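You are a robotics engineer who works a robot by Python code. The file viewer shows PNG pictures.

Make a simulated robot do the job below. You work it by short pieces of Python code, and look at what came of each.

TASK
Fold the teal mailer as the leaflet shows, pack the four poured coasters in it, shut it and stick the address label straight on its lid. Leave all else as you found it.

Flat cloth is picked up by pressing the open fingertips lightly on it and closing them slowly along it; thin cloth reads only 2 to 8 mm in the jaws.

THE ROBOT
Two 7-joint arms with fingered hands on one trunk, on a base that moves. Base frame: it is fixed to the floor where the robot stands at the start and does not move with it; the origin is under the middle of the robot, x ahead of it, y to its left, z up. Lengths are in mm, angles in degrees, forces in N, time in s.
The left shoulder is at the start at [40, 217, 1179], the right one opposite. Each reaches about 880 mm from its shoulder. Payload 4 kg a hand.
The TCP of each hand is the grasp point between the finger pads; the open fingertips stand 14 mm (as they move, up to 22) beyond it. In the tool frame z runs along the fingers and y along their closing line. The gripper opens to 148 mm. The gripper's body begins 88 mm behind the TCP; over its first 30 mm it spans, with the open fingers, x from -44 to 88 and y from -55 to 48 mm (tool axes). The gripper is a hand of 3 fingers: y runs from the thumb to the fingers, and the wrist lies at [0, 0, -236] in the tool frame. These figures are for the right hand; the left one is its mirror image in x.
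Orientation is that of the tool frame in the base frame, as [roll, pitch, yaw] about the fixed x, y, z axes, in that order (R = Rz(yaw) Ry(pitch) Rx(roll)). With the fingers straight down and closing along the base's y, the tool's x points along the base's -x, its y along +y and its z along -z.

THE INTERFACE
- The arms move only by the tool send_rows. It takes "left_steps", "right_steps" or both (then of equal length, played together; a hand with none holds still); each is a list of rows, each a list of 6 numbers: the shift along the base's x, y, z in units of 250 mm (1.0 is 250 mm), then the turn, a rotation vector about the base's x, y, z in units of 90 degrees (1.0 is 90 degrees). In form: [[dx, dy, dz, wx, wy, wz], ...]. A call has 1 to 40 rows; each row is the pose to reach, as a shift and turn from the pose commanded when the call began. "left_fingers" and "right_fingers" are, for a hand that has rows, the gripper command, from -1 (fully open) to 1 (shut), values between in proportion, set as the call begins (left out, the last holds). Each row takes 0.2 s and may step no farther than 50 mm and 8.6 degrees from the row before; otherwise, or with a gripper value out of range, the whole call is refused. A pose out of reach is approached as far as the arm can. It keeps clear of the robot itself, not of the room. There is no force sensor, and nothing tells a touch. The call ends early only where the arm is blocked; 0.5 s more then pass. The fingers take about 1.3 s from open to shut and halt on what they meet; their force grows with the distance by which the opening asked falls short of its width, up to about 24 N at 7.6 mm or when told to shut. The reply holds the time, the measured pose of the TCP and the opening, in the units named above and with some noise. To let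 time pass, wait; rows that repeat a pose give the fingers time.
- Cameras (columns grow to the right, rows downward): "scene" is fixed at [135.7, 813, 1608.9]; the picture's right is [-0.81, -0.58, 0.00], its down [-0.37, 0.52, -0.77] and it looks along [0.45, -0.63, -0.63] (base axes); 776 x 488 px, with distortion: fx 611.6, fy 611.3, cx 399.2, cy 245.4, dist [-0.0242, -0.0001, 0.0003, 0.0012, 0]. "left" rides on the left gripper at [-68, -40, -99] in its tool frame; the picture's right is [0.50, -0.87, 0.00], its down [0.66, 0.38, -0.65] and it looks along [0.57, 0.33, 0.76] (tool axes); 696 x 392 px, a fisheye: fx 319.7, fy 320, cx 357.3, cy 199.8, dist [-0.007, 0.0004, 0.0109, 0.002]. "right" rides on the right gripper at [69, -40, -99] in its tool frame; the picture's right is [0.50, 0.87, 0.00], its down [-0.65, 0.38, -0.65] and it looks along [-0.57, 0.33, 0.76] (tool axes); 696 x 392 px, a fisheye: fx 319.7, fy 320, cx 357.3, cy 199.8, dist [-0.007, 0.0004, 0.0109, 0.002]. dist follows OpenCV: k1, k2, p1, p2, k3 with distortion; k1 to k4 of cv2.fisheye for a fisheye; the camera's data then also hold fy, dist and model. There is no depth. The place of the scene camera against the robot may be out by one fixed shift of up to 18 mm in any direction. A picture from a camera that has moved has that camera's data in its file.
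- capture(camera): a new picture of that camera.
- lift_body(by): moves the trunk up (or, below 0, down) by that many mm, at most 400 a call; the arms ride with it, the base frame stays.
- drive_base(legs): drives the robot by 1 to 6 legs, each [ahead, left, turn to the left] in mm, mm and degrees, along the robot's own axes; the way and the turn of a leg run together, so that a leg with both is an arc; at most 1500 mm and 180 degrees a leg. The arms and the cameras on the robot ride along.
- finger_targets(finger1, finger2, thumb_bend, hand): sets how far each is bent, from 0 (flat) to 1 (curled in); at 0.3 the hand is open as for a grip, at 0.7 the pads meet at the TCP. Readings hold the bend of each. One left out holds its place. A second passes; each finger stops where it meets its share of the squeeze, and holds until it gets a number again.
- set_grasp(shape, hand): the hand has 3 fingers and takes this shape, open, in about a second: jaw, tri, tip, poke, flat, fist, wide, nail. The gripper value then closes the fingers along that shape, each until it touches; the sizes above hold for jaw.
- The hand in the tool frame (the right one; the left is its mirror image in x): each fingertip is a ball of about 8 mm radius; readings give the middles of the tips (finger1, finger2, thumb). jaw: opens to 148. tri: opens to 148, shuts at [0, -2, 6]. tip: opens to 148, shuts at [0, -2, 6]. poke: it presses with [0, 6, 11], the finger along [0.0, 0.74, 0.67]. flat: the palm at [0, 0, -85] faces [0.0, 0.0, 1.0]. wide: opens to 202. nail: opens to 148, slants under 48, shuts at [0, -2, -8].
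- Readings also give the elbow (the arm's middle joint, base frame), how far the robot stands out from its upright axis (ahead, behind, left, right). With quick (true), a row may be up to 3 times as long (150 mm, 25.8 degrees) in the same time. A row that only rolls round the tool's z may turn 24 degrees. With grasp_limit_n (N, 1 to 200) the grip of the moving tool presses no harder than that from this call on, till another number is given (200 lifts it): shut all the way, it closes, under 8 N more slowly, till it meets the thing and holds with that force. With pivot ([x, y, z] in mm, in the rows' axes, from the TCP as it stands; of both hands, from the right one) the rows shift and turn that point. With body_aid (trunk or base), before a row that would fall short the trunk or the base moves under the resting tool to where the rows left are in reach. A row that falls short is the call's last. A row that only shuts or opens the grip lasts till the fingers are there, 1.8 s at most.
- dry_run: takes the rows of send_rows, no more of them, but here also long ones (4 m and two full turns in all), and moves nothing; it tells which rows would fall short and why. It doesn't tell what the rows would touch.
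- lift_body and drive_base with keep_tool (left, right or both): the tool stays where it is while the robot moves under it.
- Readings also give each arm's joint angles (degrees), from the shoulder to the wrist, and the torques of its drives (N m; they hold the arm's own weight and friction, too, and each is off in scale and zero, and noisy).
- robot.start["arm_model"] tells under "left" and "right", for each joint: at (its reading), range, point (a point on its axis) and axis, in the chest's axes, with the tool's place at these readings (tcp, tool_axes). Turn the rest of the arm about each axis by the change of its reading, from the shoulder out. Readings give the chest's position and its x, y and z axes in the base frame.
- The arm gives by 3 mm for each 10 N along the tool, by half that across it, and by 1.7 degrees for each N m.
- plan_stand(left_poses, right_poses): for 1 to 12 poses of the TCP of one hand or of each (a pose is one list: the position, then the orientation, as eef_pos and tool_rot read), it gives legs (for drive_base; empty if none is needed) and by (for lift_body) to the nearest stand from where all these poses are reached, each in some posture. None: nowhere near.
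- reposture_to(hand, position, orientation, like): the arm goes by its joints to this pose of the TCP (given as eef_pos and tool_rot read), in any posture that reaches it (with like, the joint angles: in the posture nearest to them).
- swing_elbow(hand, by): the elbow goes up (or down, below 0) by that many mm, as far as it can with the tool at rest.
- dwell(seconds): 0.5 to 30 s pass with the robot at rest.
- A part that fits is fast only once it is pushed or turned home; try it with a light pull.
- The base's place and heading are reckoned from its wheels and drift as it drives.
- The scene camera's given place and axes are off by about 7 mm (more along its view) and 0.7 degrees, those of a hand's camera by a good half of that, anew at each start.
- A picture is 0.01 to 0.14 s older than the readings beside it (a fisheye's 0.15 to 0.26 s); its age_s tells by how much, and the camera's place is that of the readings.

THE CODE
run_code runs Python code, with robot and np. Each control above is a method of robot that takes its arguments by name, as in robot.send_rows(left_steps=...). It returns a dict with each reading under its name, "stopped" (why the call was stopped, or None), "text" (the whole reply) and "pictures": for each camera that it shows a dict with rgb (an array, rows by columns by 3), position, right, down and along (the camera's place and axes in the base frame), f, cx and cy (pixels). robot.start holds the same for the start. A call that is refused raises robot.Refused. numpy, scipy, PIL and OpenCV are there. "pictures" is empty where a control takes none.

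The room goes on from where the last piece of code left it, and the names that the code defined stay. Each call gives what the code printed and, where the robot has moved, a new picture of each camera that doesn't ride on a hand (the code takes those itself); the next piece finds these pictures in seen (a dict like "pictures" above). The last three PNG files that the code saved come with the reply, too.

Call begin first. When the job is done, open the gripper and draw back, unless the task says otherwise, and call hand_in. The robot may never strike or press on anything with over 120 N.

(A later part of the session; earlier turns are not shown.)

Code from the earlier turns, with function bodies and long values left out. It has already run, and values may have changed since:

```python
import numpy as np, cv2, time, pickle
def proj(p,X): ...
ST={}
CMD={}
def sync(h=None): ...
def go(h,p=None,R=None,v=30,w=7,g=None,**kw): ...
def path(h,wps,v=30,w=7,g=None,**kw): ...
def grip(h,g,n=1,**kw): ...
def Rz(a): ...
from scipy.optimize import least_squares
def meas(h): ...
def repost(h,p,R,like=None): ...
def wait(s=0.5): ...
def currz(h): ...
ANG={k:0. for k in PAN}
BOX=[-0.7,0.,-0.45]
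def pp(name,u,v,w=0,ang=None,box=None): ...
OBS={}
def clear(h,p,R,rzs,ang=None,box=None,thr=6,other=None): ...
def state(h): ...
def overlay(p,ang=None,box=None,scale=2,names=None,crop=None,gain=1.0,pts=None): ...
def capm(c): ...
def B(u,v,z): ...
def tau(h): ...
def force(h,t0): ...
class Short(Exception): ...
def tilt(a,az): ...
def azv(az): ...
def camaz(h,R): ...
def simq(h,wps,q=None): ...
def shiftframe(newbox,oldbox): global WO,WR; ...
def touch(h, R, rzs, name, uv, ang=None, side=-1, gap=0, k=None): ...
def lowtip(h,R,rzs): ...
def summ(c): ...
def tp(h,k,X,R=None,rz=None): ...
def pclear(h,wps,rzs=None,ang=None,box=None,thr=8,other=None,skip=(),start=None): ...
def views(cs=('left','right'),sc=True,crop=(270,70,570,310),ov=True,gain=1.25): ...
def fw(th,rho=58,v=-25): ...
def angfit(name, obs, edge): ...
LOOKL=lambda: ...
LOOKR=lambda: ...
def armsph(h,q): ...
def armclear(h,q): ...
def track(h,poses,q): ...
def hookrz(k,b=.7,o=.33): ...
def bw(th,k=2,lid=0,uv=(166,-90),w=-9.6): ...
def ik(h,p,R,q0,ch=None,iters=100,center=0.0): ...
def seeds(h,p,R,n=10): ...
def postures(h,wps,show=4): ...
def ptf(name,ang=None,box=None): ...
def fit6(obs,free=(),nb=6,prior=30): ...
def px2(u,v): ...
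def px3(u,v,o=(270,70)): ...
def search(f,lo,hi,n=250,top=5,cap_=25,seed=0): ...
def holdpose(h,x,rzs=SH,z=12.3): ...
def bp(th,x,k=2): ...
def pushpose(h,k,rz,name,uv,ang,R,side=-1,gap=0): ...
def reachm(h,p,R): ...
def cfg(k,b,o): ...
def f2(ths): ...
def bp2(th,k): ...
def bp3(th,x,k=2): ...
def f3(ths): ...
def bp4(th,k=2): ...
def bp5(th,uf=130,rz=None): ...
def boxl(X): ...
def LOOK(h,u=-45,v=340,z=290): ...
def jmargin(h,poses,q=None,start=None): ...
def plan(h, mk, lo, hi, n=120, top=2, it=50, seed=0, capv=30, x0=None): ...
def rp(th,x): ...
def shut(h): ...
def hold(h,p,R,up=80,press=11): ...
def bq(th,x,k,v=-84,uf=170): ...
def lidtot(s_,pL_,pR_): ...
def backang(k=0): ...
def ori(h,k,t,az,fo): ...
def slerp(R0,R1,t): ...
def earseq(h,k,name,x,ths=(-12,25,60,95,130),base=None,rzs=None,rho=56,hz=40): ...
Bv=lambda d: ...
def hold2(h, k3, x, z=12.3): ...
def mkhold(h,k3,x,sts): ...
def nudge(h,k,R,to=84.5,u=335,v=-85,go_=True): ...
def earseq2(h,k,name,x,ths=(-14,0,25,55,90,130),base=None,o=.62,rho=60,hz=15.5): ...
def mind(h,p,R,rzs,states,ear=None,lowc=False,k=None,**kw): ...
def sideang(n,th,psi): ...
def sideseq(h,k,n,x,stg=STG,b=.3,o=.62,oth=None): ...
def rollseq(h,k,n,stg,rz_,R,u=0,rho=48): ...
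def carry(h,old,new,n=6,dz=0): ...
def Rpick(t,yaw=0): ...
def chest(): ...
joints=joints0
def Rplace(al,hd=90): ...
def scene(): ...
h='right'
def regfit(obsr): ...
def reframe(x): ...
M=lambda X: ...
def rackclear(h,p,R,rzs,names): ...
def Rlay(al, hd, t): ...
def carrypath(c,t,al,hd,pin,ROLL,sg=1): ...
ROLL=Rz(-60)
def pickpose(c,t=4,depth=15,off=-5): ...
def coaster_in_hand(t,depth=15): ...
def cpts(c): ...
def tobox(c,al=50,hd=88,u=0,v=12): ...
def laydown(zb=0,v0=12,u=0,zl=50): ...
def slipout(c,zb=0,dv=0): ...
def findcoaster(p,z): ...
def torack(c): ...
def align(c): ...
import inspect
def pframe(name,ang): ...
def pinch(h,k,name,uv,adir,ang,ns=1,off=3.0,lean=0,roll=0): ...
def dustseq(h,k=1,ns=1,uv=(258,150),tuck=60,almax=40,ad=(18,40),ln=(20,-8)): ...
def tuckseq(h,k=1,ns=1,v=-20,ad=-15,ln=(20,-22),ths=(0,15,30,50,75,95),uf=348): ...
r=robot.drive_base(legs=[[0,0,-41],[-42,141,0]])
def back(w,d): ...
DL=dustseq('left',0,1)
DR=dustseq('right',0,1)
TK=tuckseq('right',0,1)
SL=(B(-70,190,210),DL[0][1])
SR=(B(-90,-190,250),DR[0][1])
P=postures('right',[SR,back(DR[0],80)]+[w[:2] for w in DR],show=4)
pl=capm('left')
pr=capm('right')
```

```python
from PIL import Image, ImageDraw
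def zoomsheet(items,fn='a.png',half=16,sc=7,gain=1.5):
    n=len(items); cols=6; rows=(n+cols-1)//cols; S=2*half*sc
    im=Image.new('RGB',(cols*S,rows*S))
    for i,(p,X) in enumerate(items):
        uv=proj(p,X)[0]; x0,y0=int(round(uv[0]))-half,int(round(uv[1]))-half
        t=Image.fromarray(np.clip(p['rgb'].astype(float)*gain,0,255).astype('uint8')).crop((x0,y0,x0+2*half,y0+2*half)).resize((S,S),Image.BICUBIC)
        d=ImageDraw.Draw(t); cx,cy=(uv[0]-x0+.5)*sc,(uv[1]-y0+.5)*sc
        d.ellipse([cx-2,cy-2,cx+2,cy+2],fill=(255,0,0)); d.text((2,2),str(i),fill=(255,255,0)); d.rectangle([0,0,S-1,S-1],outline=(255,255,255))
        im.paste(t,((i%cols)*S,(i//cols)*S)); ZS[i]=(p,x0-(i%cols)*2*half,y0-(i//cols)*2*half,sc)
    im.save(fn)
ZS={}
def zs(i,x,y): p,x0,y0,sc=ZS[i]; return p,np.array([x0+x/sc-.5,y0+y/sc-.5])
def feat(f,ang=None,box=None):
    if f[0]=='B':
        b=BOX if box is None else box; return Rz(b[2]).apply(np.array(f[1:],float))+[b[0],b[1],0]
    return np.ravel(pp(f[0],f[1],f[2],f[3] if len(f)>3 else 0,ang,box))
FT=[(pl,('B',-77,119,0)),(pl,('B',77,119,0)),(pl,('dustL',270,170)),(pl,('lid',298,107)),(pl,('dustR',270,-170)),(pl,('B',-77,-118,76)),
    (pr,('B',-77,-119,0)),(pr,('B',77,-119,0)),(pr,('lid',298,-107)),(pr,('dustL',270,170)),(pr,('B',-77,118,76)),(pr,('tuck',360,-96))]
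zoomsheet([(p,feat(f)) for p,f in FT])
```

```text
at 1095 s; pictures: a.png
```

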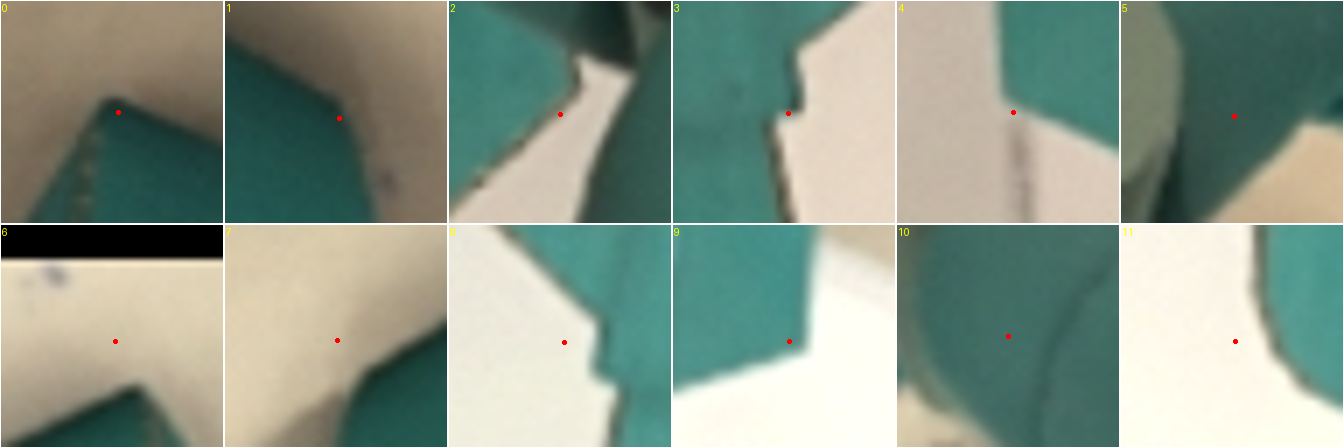

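```python
clicks={0:(108,97),1:(337,102),2:(580,90),3:(803,111),4:(1003,98),6:(137,384),7:(366,372),8:(594,374),9:(807,351)}
def fitbox(FT,clicks,free=('lid',),dzfree=True):
    obs=[zs(i,*xy)+(FT[i][1],) for i,xy in clicks.items()]
    def f(x):
        a=dict(ANG,**{n:x[4+j] for j,n in enumerate(free)})
        return np.r_[np.concatenate([proj(p,feat(ft,a,list(x[:3]))+[0,0,x[3]])[0]-uv for p,uv,ft in obs]),x[3]*(.3 if dzfree else 10)]
    s=least_squares(f,list(BOX)+[0]+[ANG[n] for n in free],loss='soft_l1'); print(s.x.round(1),s.fun.round(1)); return s.x
x=fitbox(FT,clicks)
```

```text
[-8.8 16.1 -3.5  1.3 -3. ] [ 0.1 -1.1  1.2 -0.4  0.3  2.4 -0.   0.5  2.1  2.4  0.1 -3.8 -0.9 -2.4  0.4 -2.1  0.9 -0.3  0.4]
at 1095 s; pictures: none, as the robot has not moved
```

```python
xl=fitbox(FT,{i:v for i,v in clicks.items() if i<6}); xr=fitbox(FT,{i:v for i,v in clicks.items() if i>=6})
print(BOX); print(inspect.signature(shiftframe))
for hh in ('left','right'):
    E=[]
    for i in range(3): wait(.5); E.append(meas(hh)[0]-CMD[hh][0])
    print(hh,np.mean(E,0))
```

```text
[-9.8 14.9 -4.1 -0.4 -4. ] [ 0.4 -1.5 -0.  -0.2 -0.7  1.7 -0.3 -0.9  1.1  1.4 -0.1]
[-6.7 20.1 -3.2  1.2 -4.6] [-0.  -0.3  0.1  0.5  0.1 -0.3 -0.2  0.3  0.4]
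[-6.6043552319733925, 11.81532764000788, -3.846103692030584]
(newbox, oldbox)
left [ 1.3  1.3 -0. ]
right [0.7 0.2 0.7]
at 1098 s; pictures: scene
```

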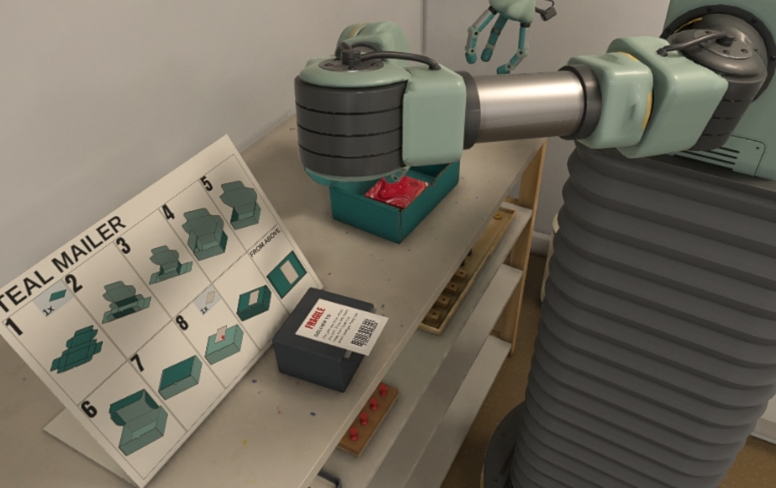

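```python
b=list(BOX); shiftframe([-8.2,17.5,-3.7],list(BOX)); BOX[:]=b; ANG['lid']=-4.3
print(CMD['left'][0],meas('left')[0],CMD['right'][0],meas('right')[0])
h='right'; TK=tuckseq('right',0,1,v=-15,ad=-12)
Wp=[(B(-40,-70,335),TK[0][1]),(TK[0][0]+[-15,0,55],TK[0][1]),back(TK[0],38)]
print(pclear(h,Wp,thr=20,other=state('left')),simq(h,Wp+[w[:2] for w in TK]))
for w in TK: print(summ(clear(h,w[0],w[1],[(13,6)]*3,ang=w[2],thr=30,other=state('left'))),w[0].round(0))
print(summ(clear(h,*TK[0][:2],currz(h),thr=30)), summ(clear(h,*back(TK[0],19),currz(h),thr=30)))
```

```text
[-61.6 200.5 210. ] [-60.3 201.9 210. ] [-108.  -177.1  250. ] [-107.3 -176.9  250.7]
{'tuck': (9.6, 'f2_tip')} end [  93.   18. -120.  118.   39.  -97.   25.    0.] min [ 39. -97. -40.] max [124. 128. -66.  25.   0.]
{'tuck': (-0.1, 'f1_tip')} [ 94. -11. 279.]
{'tuck': (0.2, 'f1_tip')} [ 80. -10. 279.]
{'tuck': (0.4, 'f1_tip')} [ 67.  -9. 275.]
{'tuck': (0.5, 'f1_tip')} [ 51.  -8. 266.]
{'tuck': (0.3, 'f1_tip')} [ 38.  -7. 247.]
{'tuck': (-0.2, 'f1_tip')} [ 33.  -7. 229.]
{'tuck': (8.1, 'f2_1')} {'tuck': (3.7, 'f2_tip')}
at 1098 s; pictures: none, as the robot has not moved
```

```python
o,F=pframe('tuck',ANG); up=F[0]
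Wp=[(B(-40,-70,335),TK[0][1]),(TK[0][0]+up*55+[-20,0,0],TK[0][1]),(TK[0][0]+up*36,TK[0][1])]
path(h,Wp,g=.15,v=25); wait(.5)
for d in (25,12,0): print(summ(clear(h,TK[0][0]+up*d,TK[0][1],currz(h),thr=30)))
pl=capm('left'); pr=capm('right'); overlay(pl,gain=1.3).save('a.png'); overlay(pr,gain=1.3).save('b.png')
```

```text
right pos [ 98.4 -11.6 314.9] err [ 0.3  0.1 -0. ] aerr [-0. -0.  0.] gap 62.7 q [ 105.   12. -101.   66.  126.  -84.  -39.] t 1102.3
{'tuck': (13.4, 'f2_tip')}
{'tuck': (11.5, 'f2_2')}
{'tuck': (9.3, 'f2_1')}
at 1103 s; pictures: scene, a.png, b.png
```

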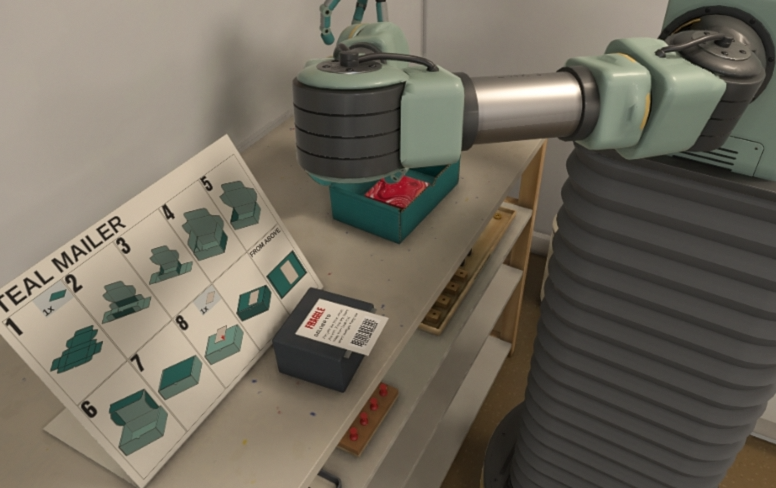

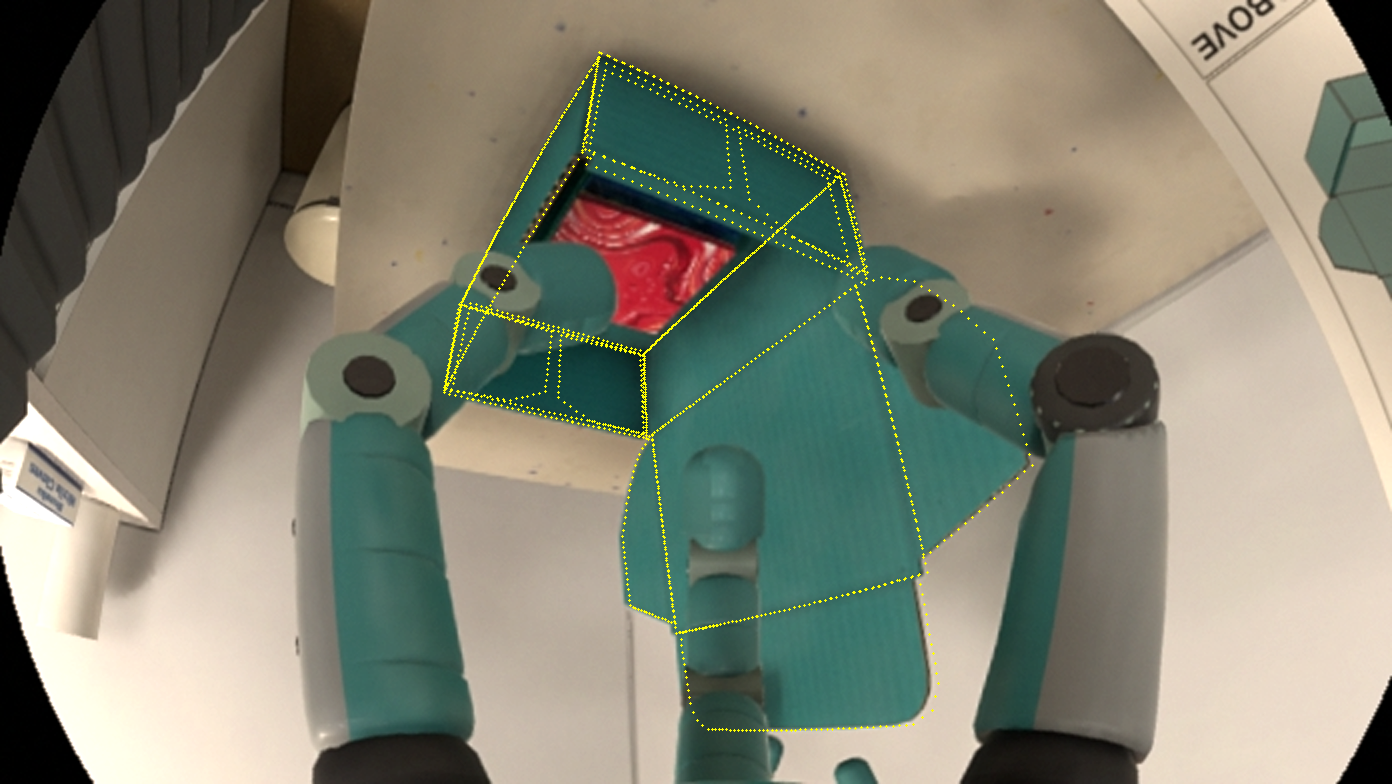

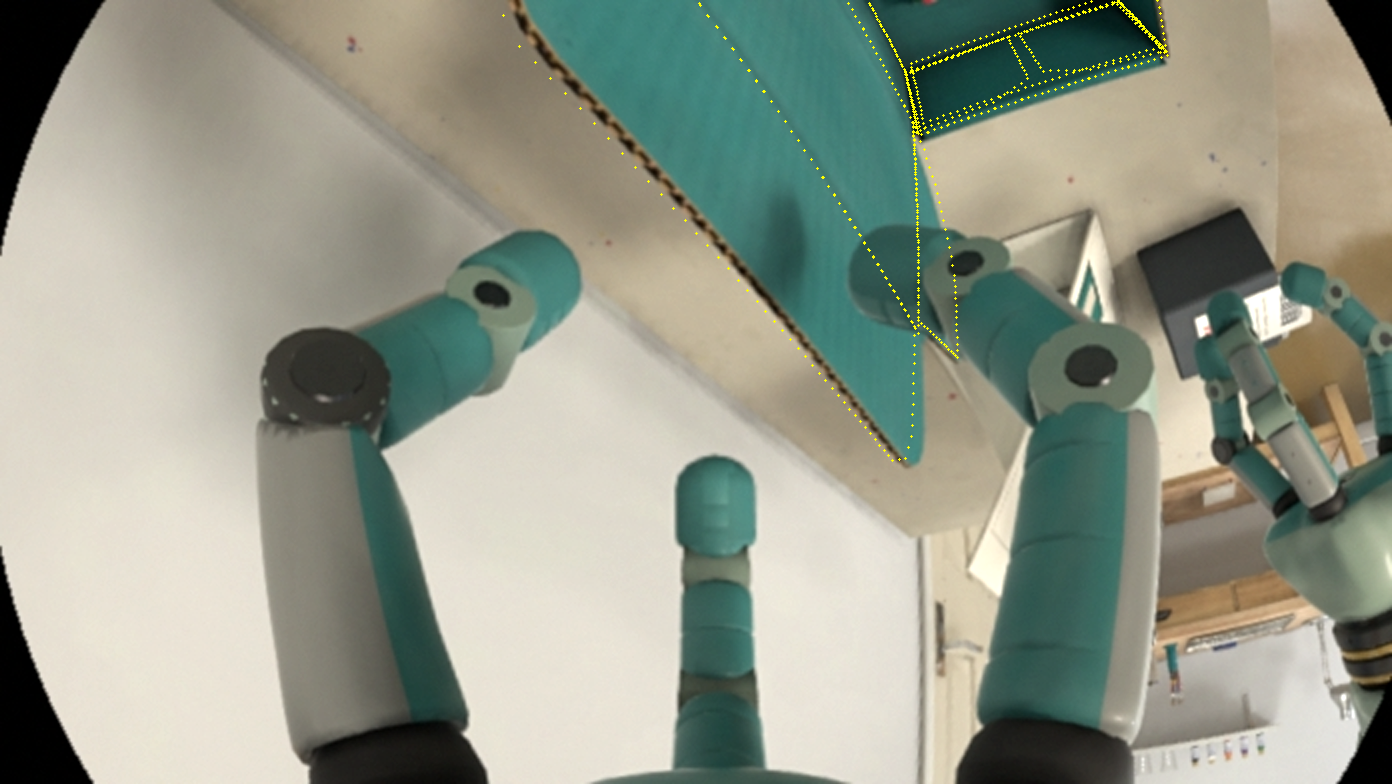

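```python
go(h,*TK[0][:2],v=10); grip(h,1,n=7,grasp_limit_n=22)
pl=capm('left'); overlay(pl,gain=1.3).save('a.png')
TK=tuckseq('right',0,1,v=-15,ad=-12,ths=(0,10,20,30,45,60,75,88,98))
path(h,[w[:2] for w in TK[1:4]],v=6,w=4)
pl=capm('left'); pr=capm('right'); overlay(pl,ang=TK[3][2],gain=1.3).save('b.png'); overlay(pr,ang=TK[3][2],gain=1.3).save('c.png')
```

```text
right pos [ 94.  -11.6 279.2] err [-0.1 -0.2  0. ] aerr [-0. -0.  0.] gap 62.7 q [ 103.   13. -104.   70.  123.  -79.  -39.] t 1104.0
right pos [ 93.7 -11.5 279.4] err [-0.5 -0.1  0.2] aerr [0.  0.2 0.1] gap 2.3 q [ 103.   13. -104.   69.  123.  -79.  -39.] t 1108.1
right pos [ 66.6 -11.3 276.8] err [-0.1 -1.8  1.4] aerr [-0.1  0.3  0.1] gap 2.4 q [ 106.   20. -109.   96.   93.  -67.  -19.] t 1109.9
at 1110 s; pictures: scene, a.png, b.png, c.png
```

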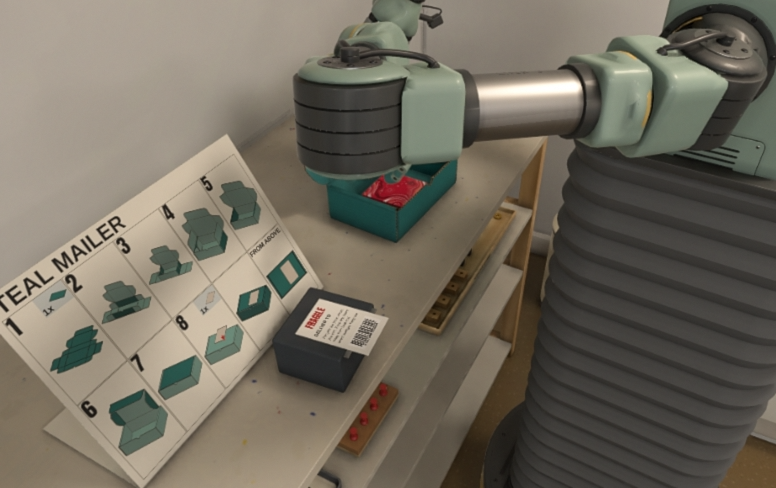

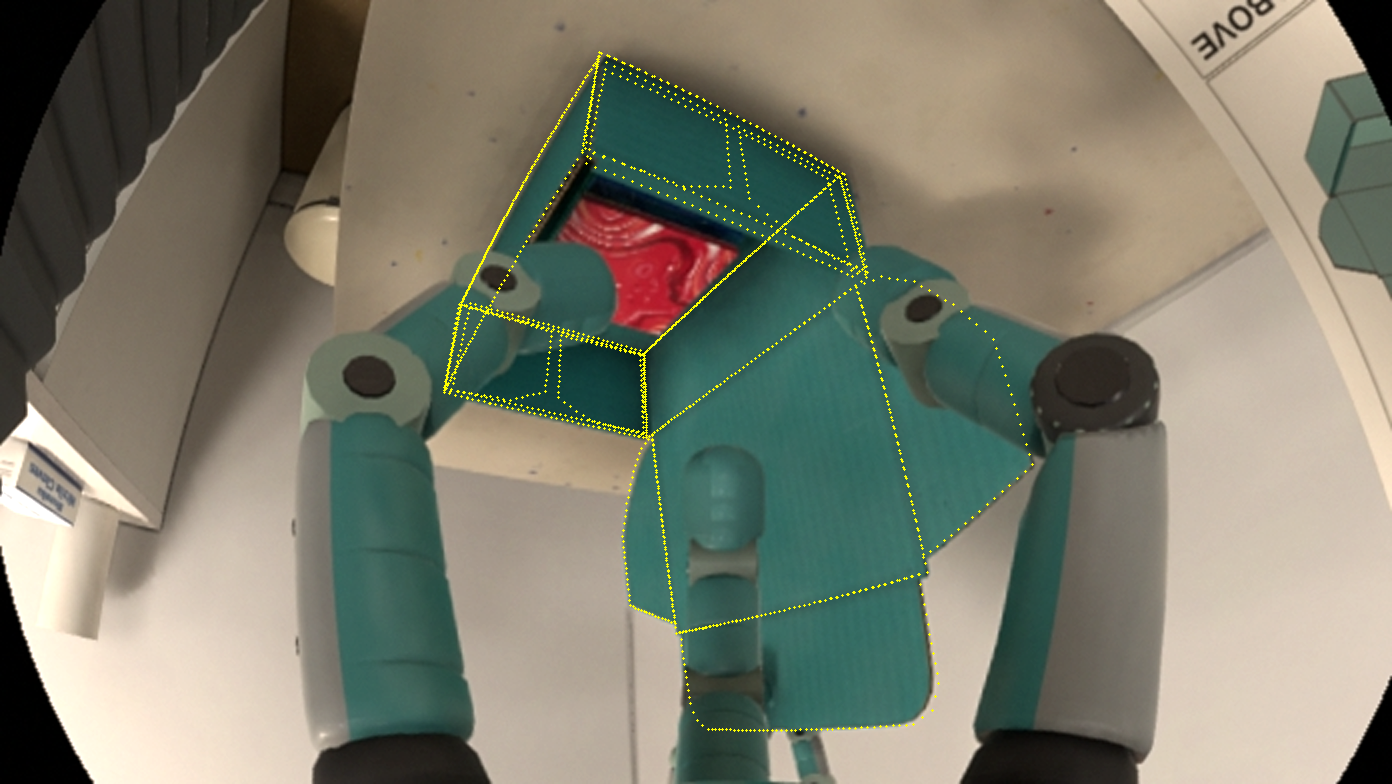

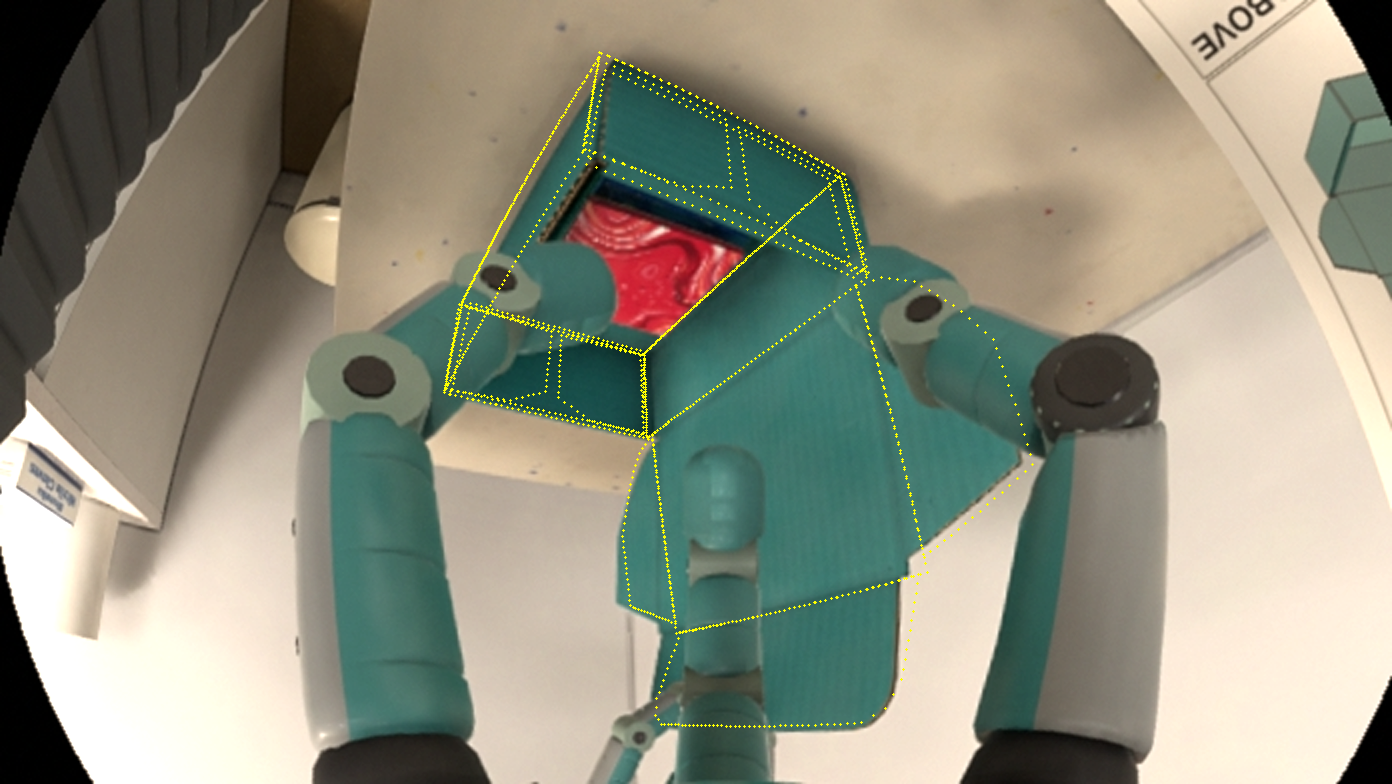

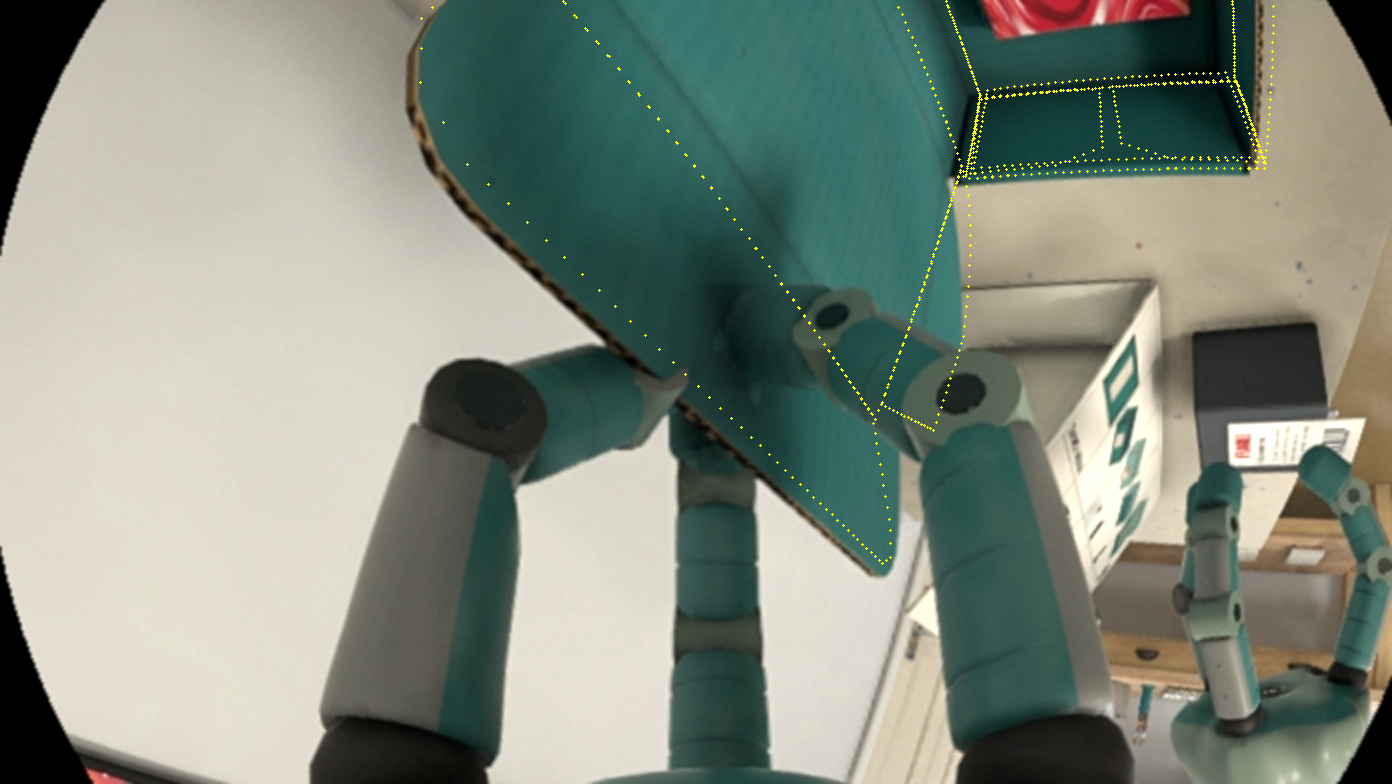

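```python
sc=scene(); overlay(sc,scale=7,crop=(315,140,475,255),gain=1.4,names=['floor','front','sideL']).save('a.png')
Image.fromarray(sc['rgb']).crop((315,140,475,255)).resize((1120,805),Image.BICUBIC).save('b.png')
```

```text
at 1110 s; pictures: a.png, b.png
```

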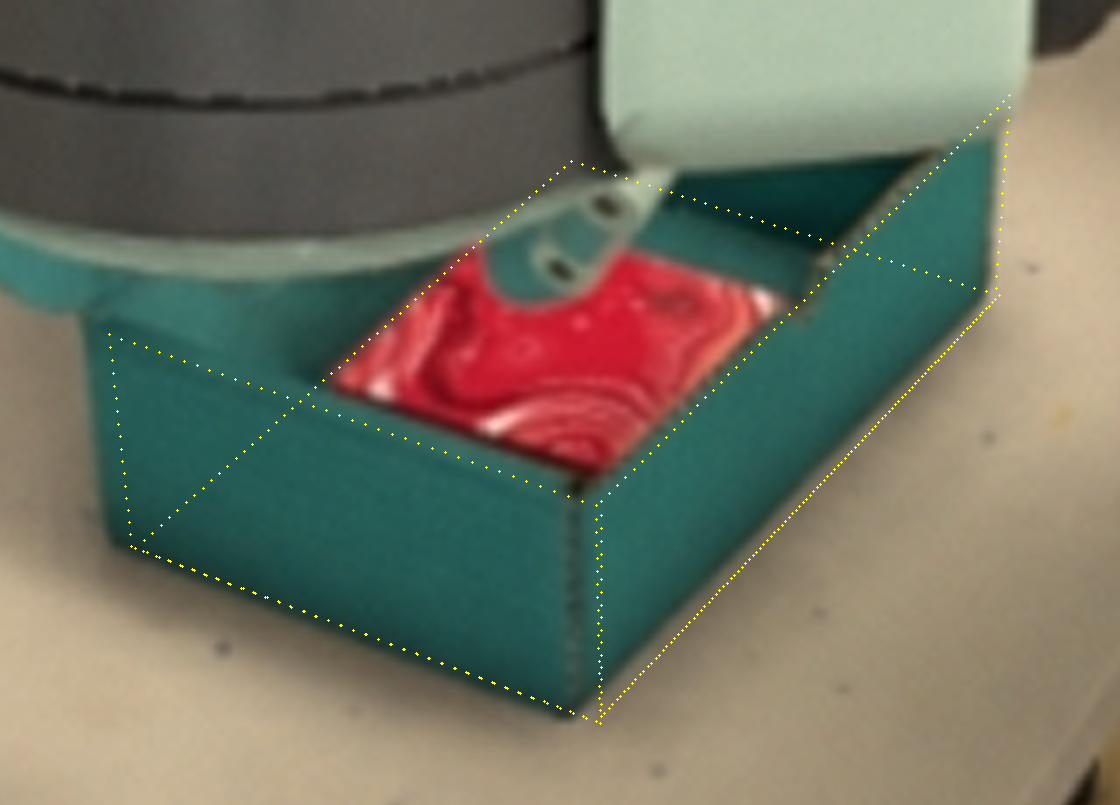

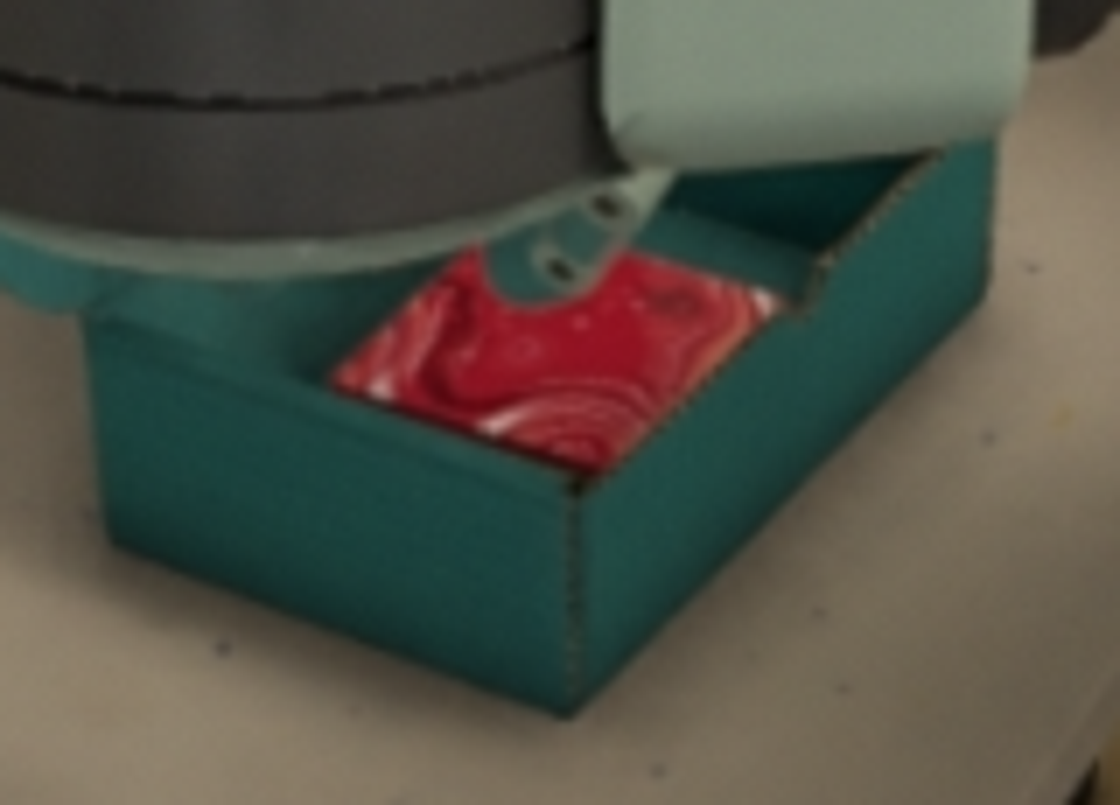

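```python
BOX[0]+=4
def tuckpose(t,l,ln,uf=347): a=dict(ANG,tuck=t,lid=l); return pinch(h,0,'tuck',(uf,-15),-12,a,1,lean=ln)+(a,)
TK=[tuckpose(*x) for x in ((40,-4,5),(55,-6,-2),(65,-8,-6))]
print([w[0].round(0) for w in TK],CMD[h][0])
path(h,[w[:2] for w in TK],v=5,w=3)
pl=capm('left'); pr=capm('right'); overlay(pl,ang=TK[-1][2],gain=1.3).save('b.png'); overlay(pr,ang=TK[-1][2],gain=1.3).save('c.png')
```

```text
[array([ 62.,  -9., 270.]), array([ 58.,  -9., 262.]), array([ 58.,  -8., 256.])] [ 66.8  -9.5 275.4]
right pos [ 58.2  -8.6 262.6] err [ 0.1 -0.1  6.7] aerr [ 0.1 -0.4  0.1] gap 2.2 q [ 101.   22. -111.  111.   60.  -76.    5.] t 1112.0
at 1112 s; pictures: scene, b.png, c.png
```

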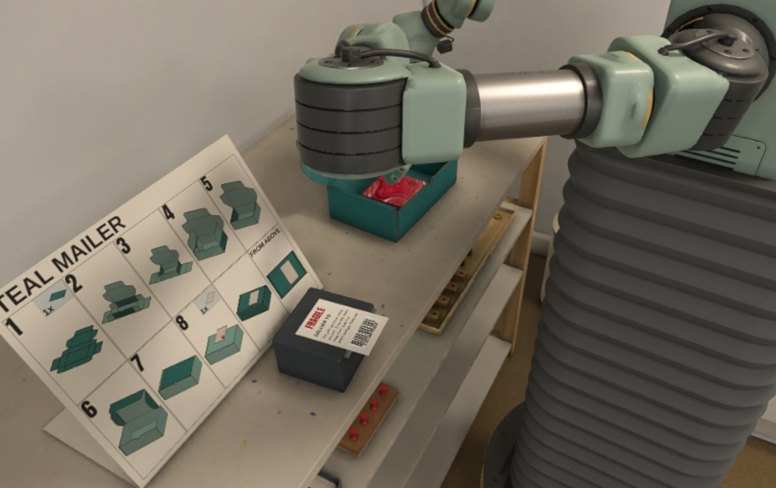

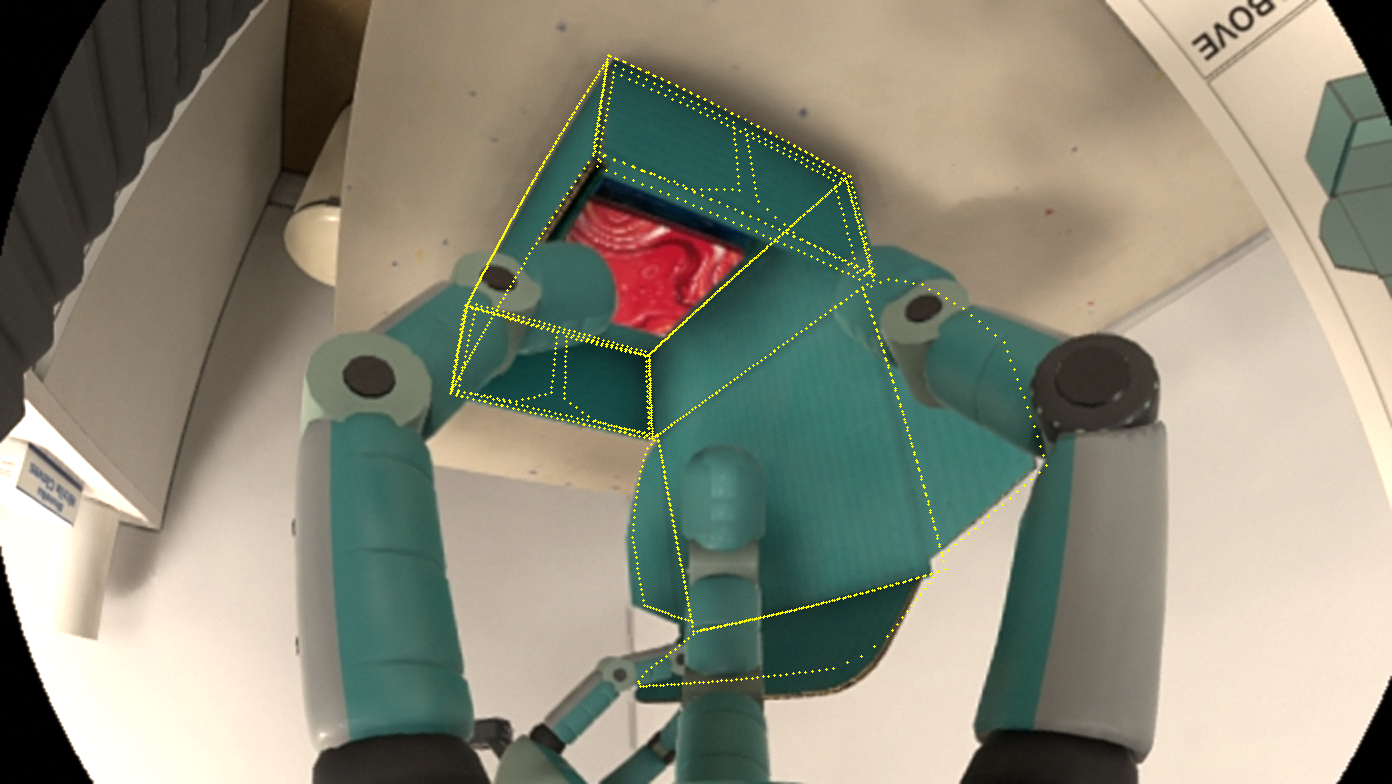

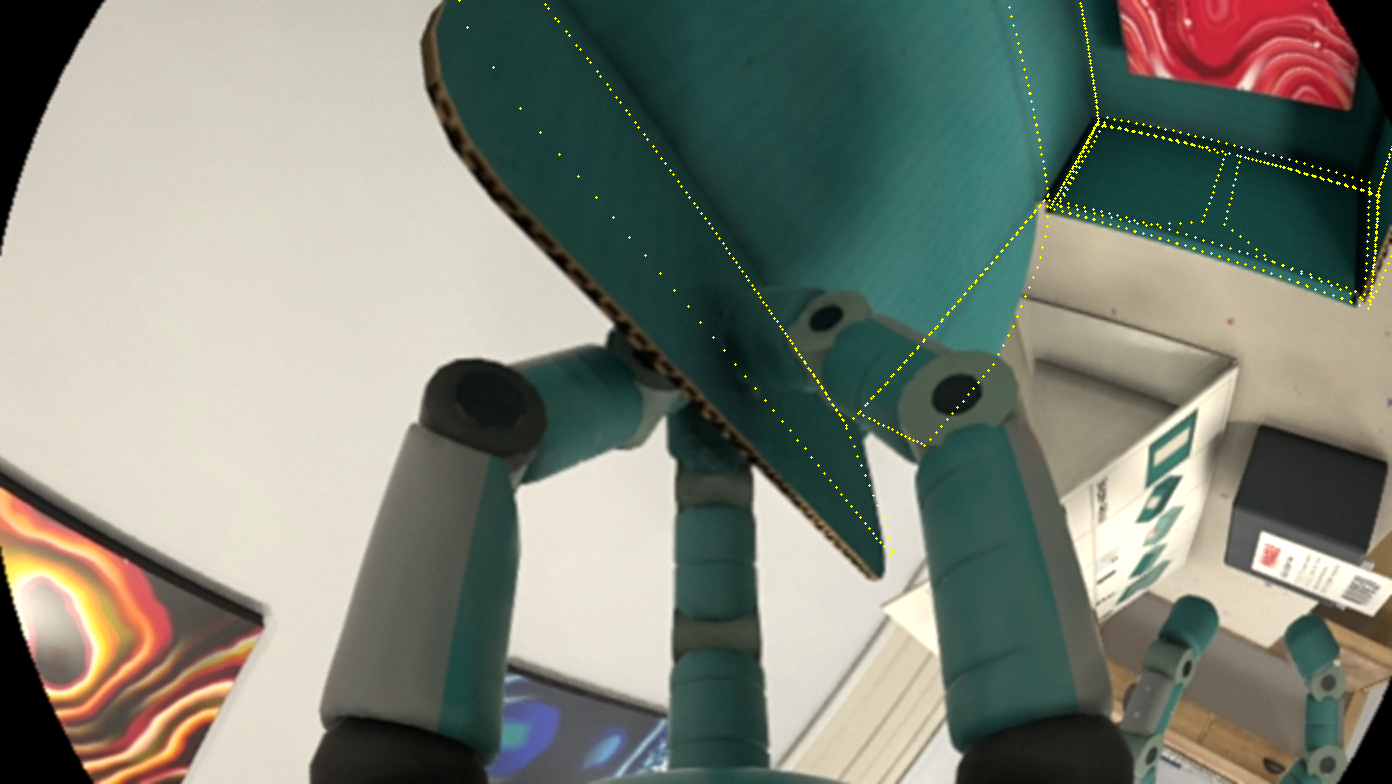

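```python
print(ST['stopped'],ST['chest position'],ST['right_joint torques'])
for i in range(2):
    wait(.6); print(meas(h)[0]-CMD[h][0],meas('left')[0]-CMD['left'][0],ST['chest position'],ST['right_joint torques'],currz(h))
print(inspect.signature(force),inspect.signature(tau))
```

```text
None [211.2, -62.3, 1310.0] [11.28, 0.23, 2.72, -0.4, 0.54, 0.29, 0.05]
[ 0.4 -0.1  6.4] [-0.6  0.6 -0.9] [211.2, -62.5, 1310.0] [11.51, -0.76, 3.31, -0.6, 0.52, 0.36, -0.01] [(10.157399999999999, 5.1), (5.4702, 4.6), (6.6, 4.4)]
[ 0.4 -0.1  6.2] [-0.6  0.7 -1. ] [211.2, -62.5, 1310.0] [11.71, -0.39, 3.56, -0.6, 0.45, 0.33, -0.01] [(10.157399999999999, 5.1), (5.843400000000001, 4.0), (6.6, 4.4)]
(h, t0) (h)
at 1113 s; pictures: scene
```

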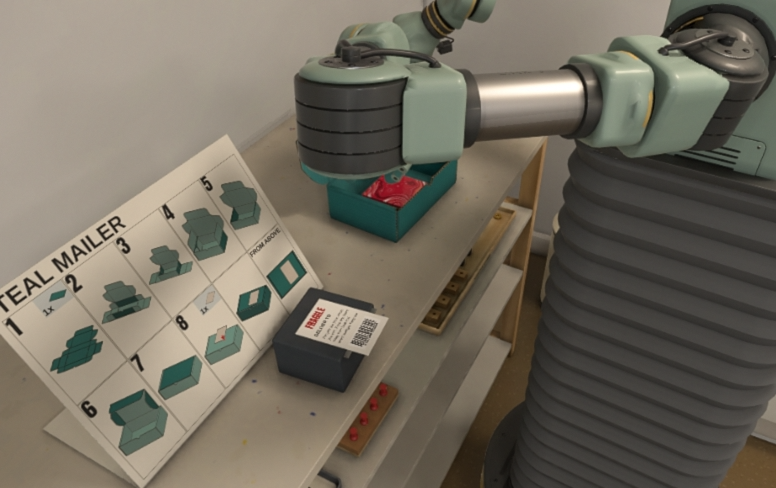

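```python
print(ST['left_joint torques'],joints('left'),joints('right'))
t0=tau(h); print(t0)
p0,R0=CMD[h]
go(h,p0+[0,0,5],R0,v=5); wait(.5); print(meas(h)[0]-CMD[h][0], tau(h), force(h,t0))
go(h,p0+[0,0,10],R0,v=5); wait(.5); print(meas(h)[0]-CMD[h][0], tau(h), force(h,t0))
```

```text
[13.63, -0.89, 6.04, 0.31, -0.06, 0.2, 0.09] [ 101.    53.6 -109.5  121.3   99.6  -65.5  -29.2] [ 100.7   21.5 -111.4  111.2   59.7  -75.7    5.3]
[11.7 -0.4  3.6 -0.6  0.5  0.3 -0. ]
right pos [ 57.4  -9.4 263.4] err [-0.7 -0.9  2.5] aerr [ 0.1 -0.  -0. ] gap 2.2 q [ 102.   21. -112.  111.   60.  -75.    6.] t 1113.8
[-1.  -0.9  2.9] [14.7 -0.7  5.3 -1.  -0.1  0.1 -0.1] [ 0.  -0.6 -4.8]
right pos [ 58.1  -9.8 267.2] err [-0.1 -1.3  1.3] aerr [ 0.1  0.2 -0.1] gap 2.2 q [ 102.   21. -112.  111.   61.  -75.    5.] t 1114.9
[-0.1 -1.3  1.6] [15.7 -0.8  6.1 -1.  -0.6 -0.1 -0.1] [ 0.3 -0.8 -6.8]
at 1115 s; pictures: scene
```

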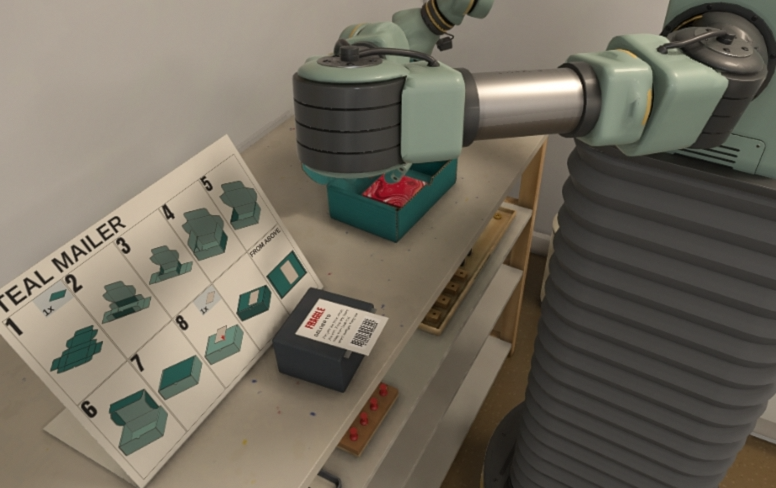

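```python
TK=[tuckpose(*x) for x in ((65,-8,-6),(80,-8,-12),(92,-8,-17),(102,-8,-22))]
print(simq(h,[w[:2] for w in TK]), summ(clear(h,*TK[-1][:2],currz(h),ang=TK[-1][2],thr=40,other=state('left'))))
path(h,[w[:2] for w in TK],v=5,w=3); wait(.5); print(force(h,t0))
pl=capm('left'); pr=capm('right'); overlay(pl,ang=TK[-1][2],gain=1.3).save('b.png'); overlay(pr,ang=TK[-1][2],gain=1.3).save('c.png')
```

```text
end [  88.   19. -118.  115.   33.  -97.   22.    0.] min [ 33. -97.   5.] max [116.  59. -74.  22.   0.] {'lid': (38.6, 'f2_tip'), 'tuck': (-3.5, 'f1_tip')}
right pos [ 47.7  -8.  233.1] err [ 0.4 -0.5  8.2] aerr [ 0.  -1.  -0.1] gap 2.0 q [  89.   19. -117.  117.   34.  -99.   22.] t 1118.2
[ 4.7  1.6 -0.3]
at 1119 s; pictures: scene, b.png, c.png
```

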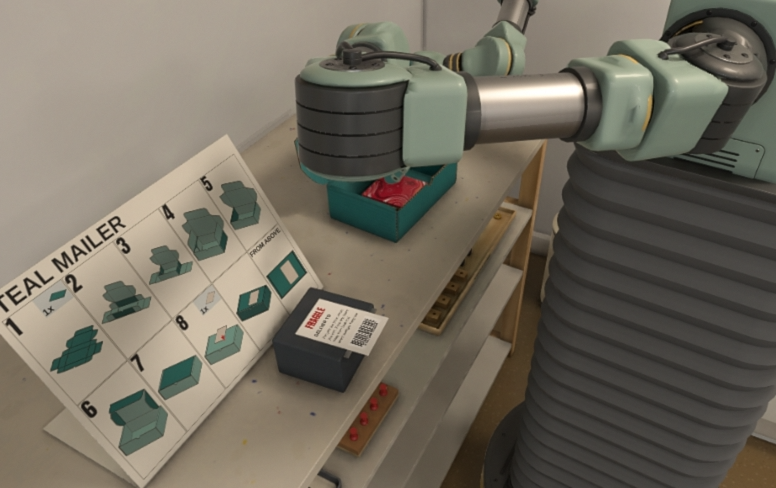

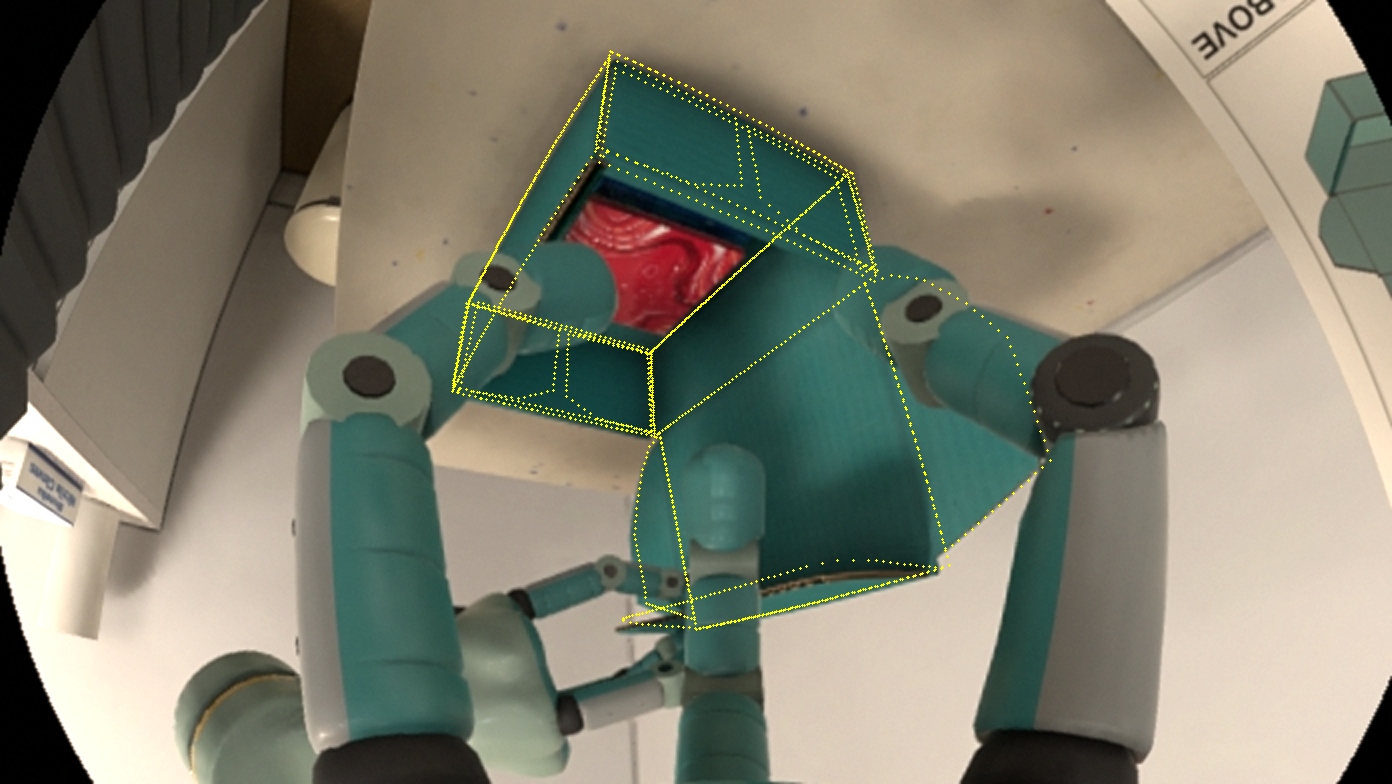

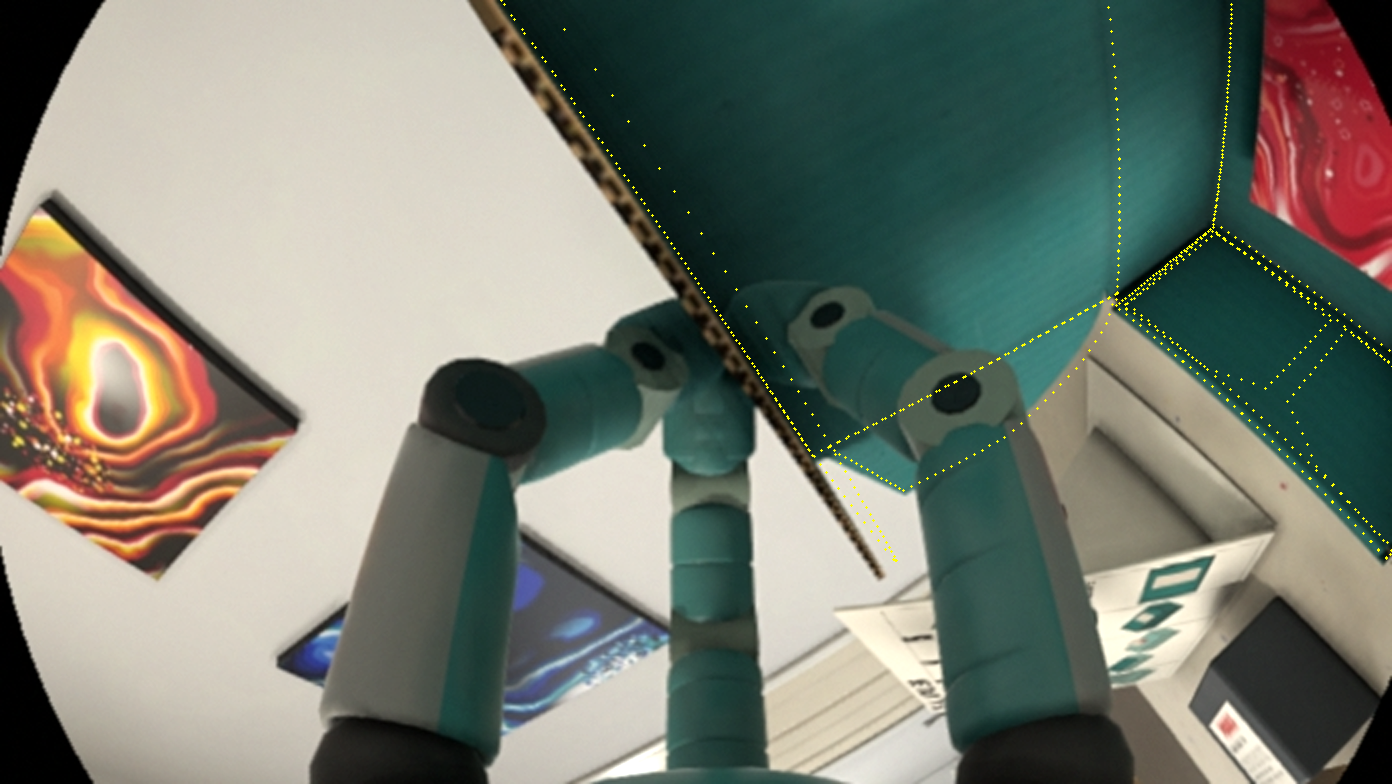

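```python
TK=[tuckpose(*x) for x in ((88,-6,-15),(75,-4,-6),(64,-3,0))]
path(h,[w[:2] for w in TK],v=6,w=3); grip(h,.2,n=5)
go(h,*back(TK[-1],50),v=12)
DR=dustseq('right',0,1)
go(h,B(-60,-130,290),slerp(CMD[h][1],DR[0][1],.5)); go(h,*SR)
pl=capm('left'); pr=capm('right'); a=dict(ANG,tuck=60,lid=-4); overlay(pl,ang=a,gain=1.3).save('b.png'); overlay(pr,ang=a,gain=1.3).save('c.png')
```

```text
right pos [ 42.4  -7.7 254.9] err [-0.1 -0.2  0.7] aerr [-0.   0.2  0.1] gap 2.0 q [  96.   22. -112.  118.   49.  -89.   18.] t 1121.2
right pos [ 42.1  -7.8 254.5] err [-0.4 -0.3  0.3] aerr [-0.   0.  -0.1] gap 59.6 q [  96.   22. -112.  118.   48.  -89.   18.] t 1123.4
right pos [ -0.5 -15.2 278.5] err [-0.4 -0.2 -0.9] aerr [-0.   0.  -0.1] gap 59.9 q [  98.   23. -112.  128.   54.  -98.   24.] t 1125.0
right pos [ -72.3 -114.6  290.3] err [-1.1 -0.7  0.3] aerr [-0.1 -0.4 -0.1] gap 59.9 q [ 109.   45. -109.  137.   77.  -78.    4.] t 1127.2
right pos [-110.7 -172.   248.4] err [-1.5 -0.3 -1.6] aerr [0.1 0.1 0. ] gap 59.9 q [ 109.   56. -112.  128.  103.  -68.  -23.] t 1128.8
at 1129 s; pictures: scene, b.png, c.png
```

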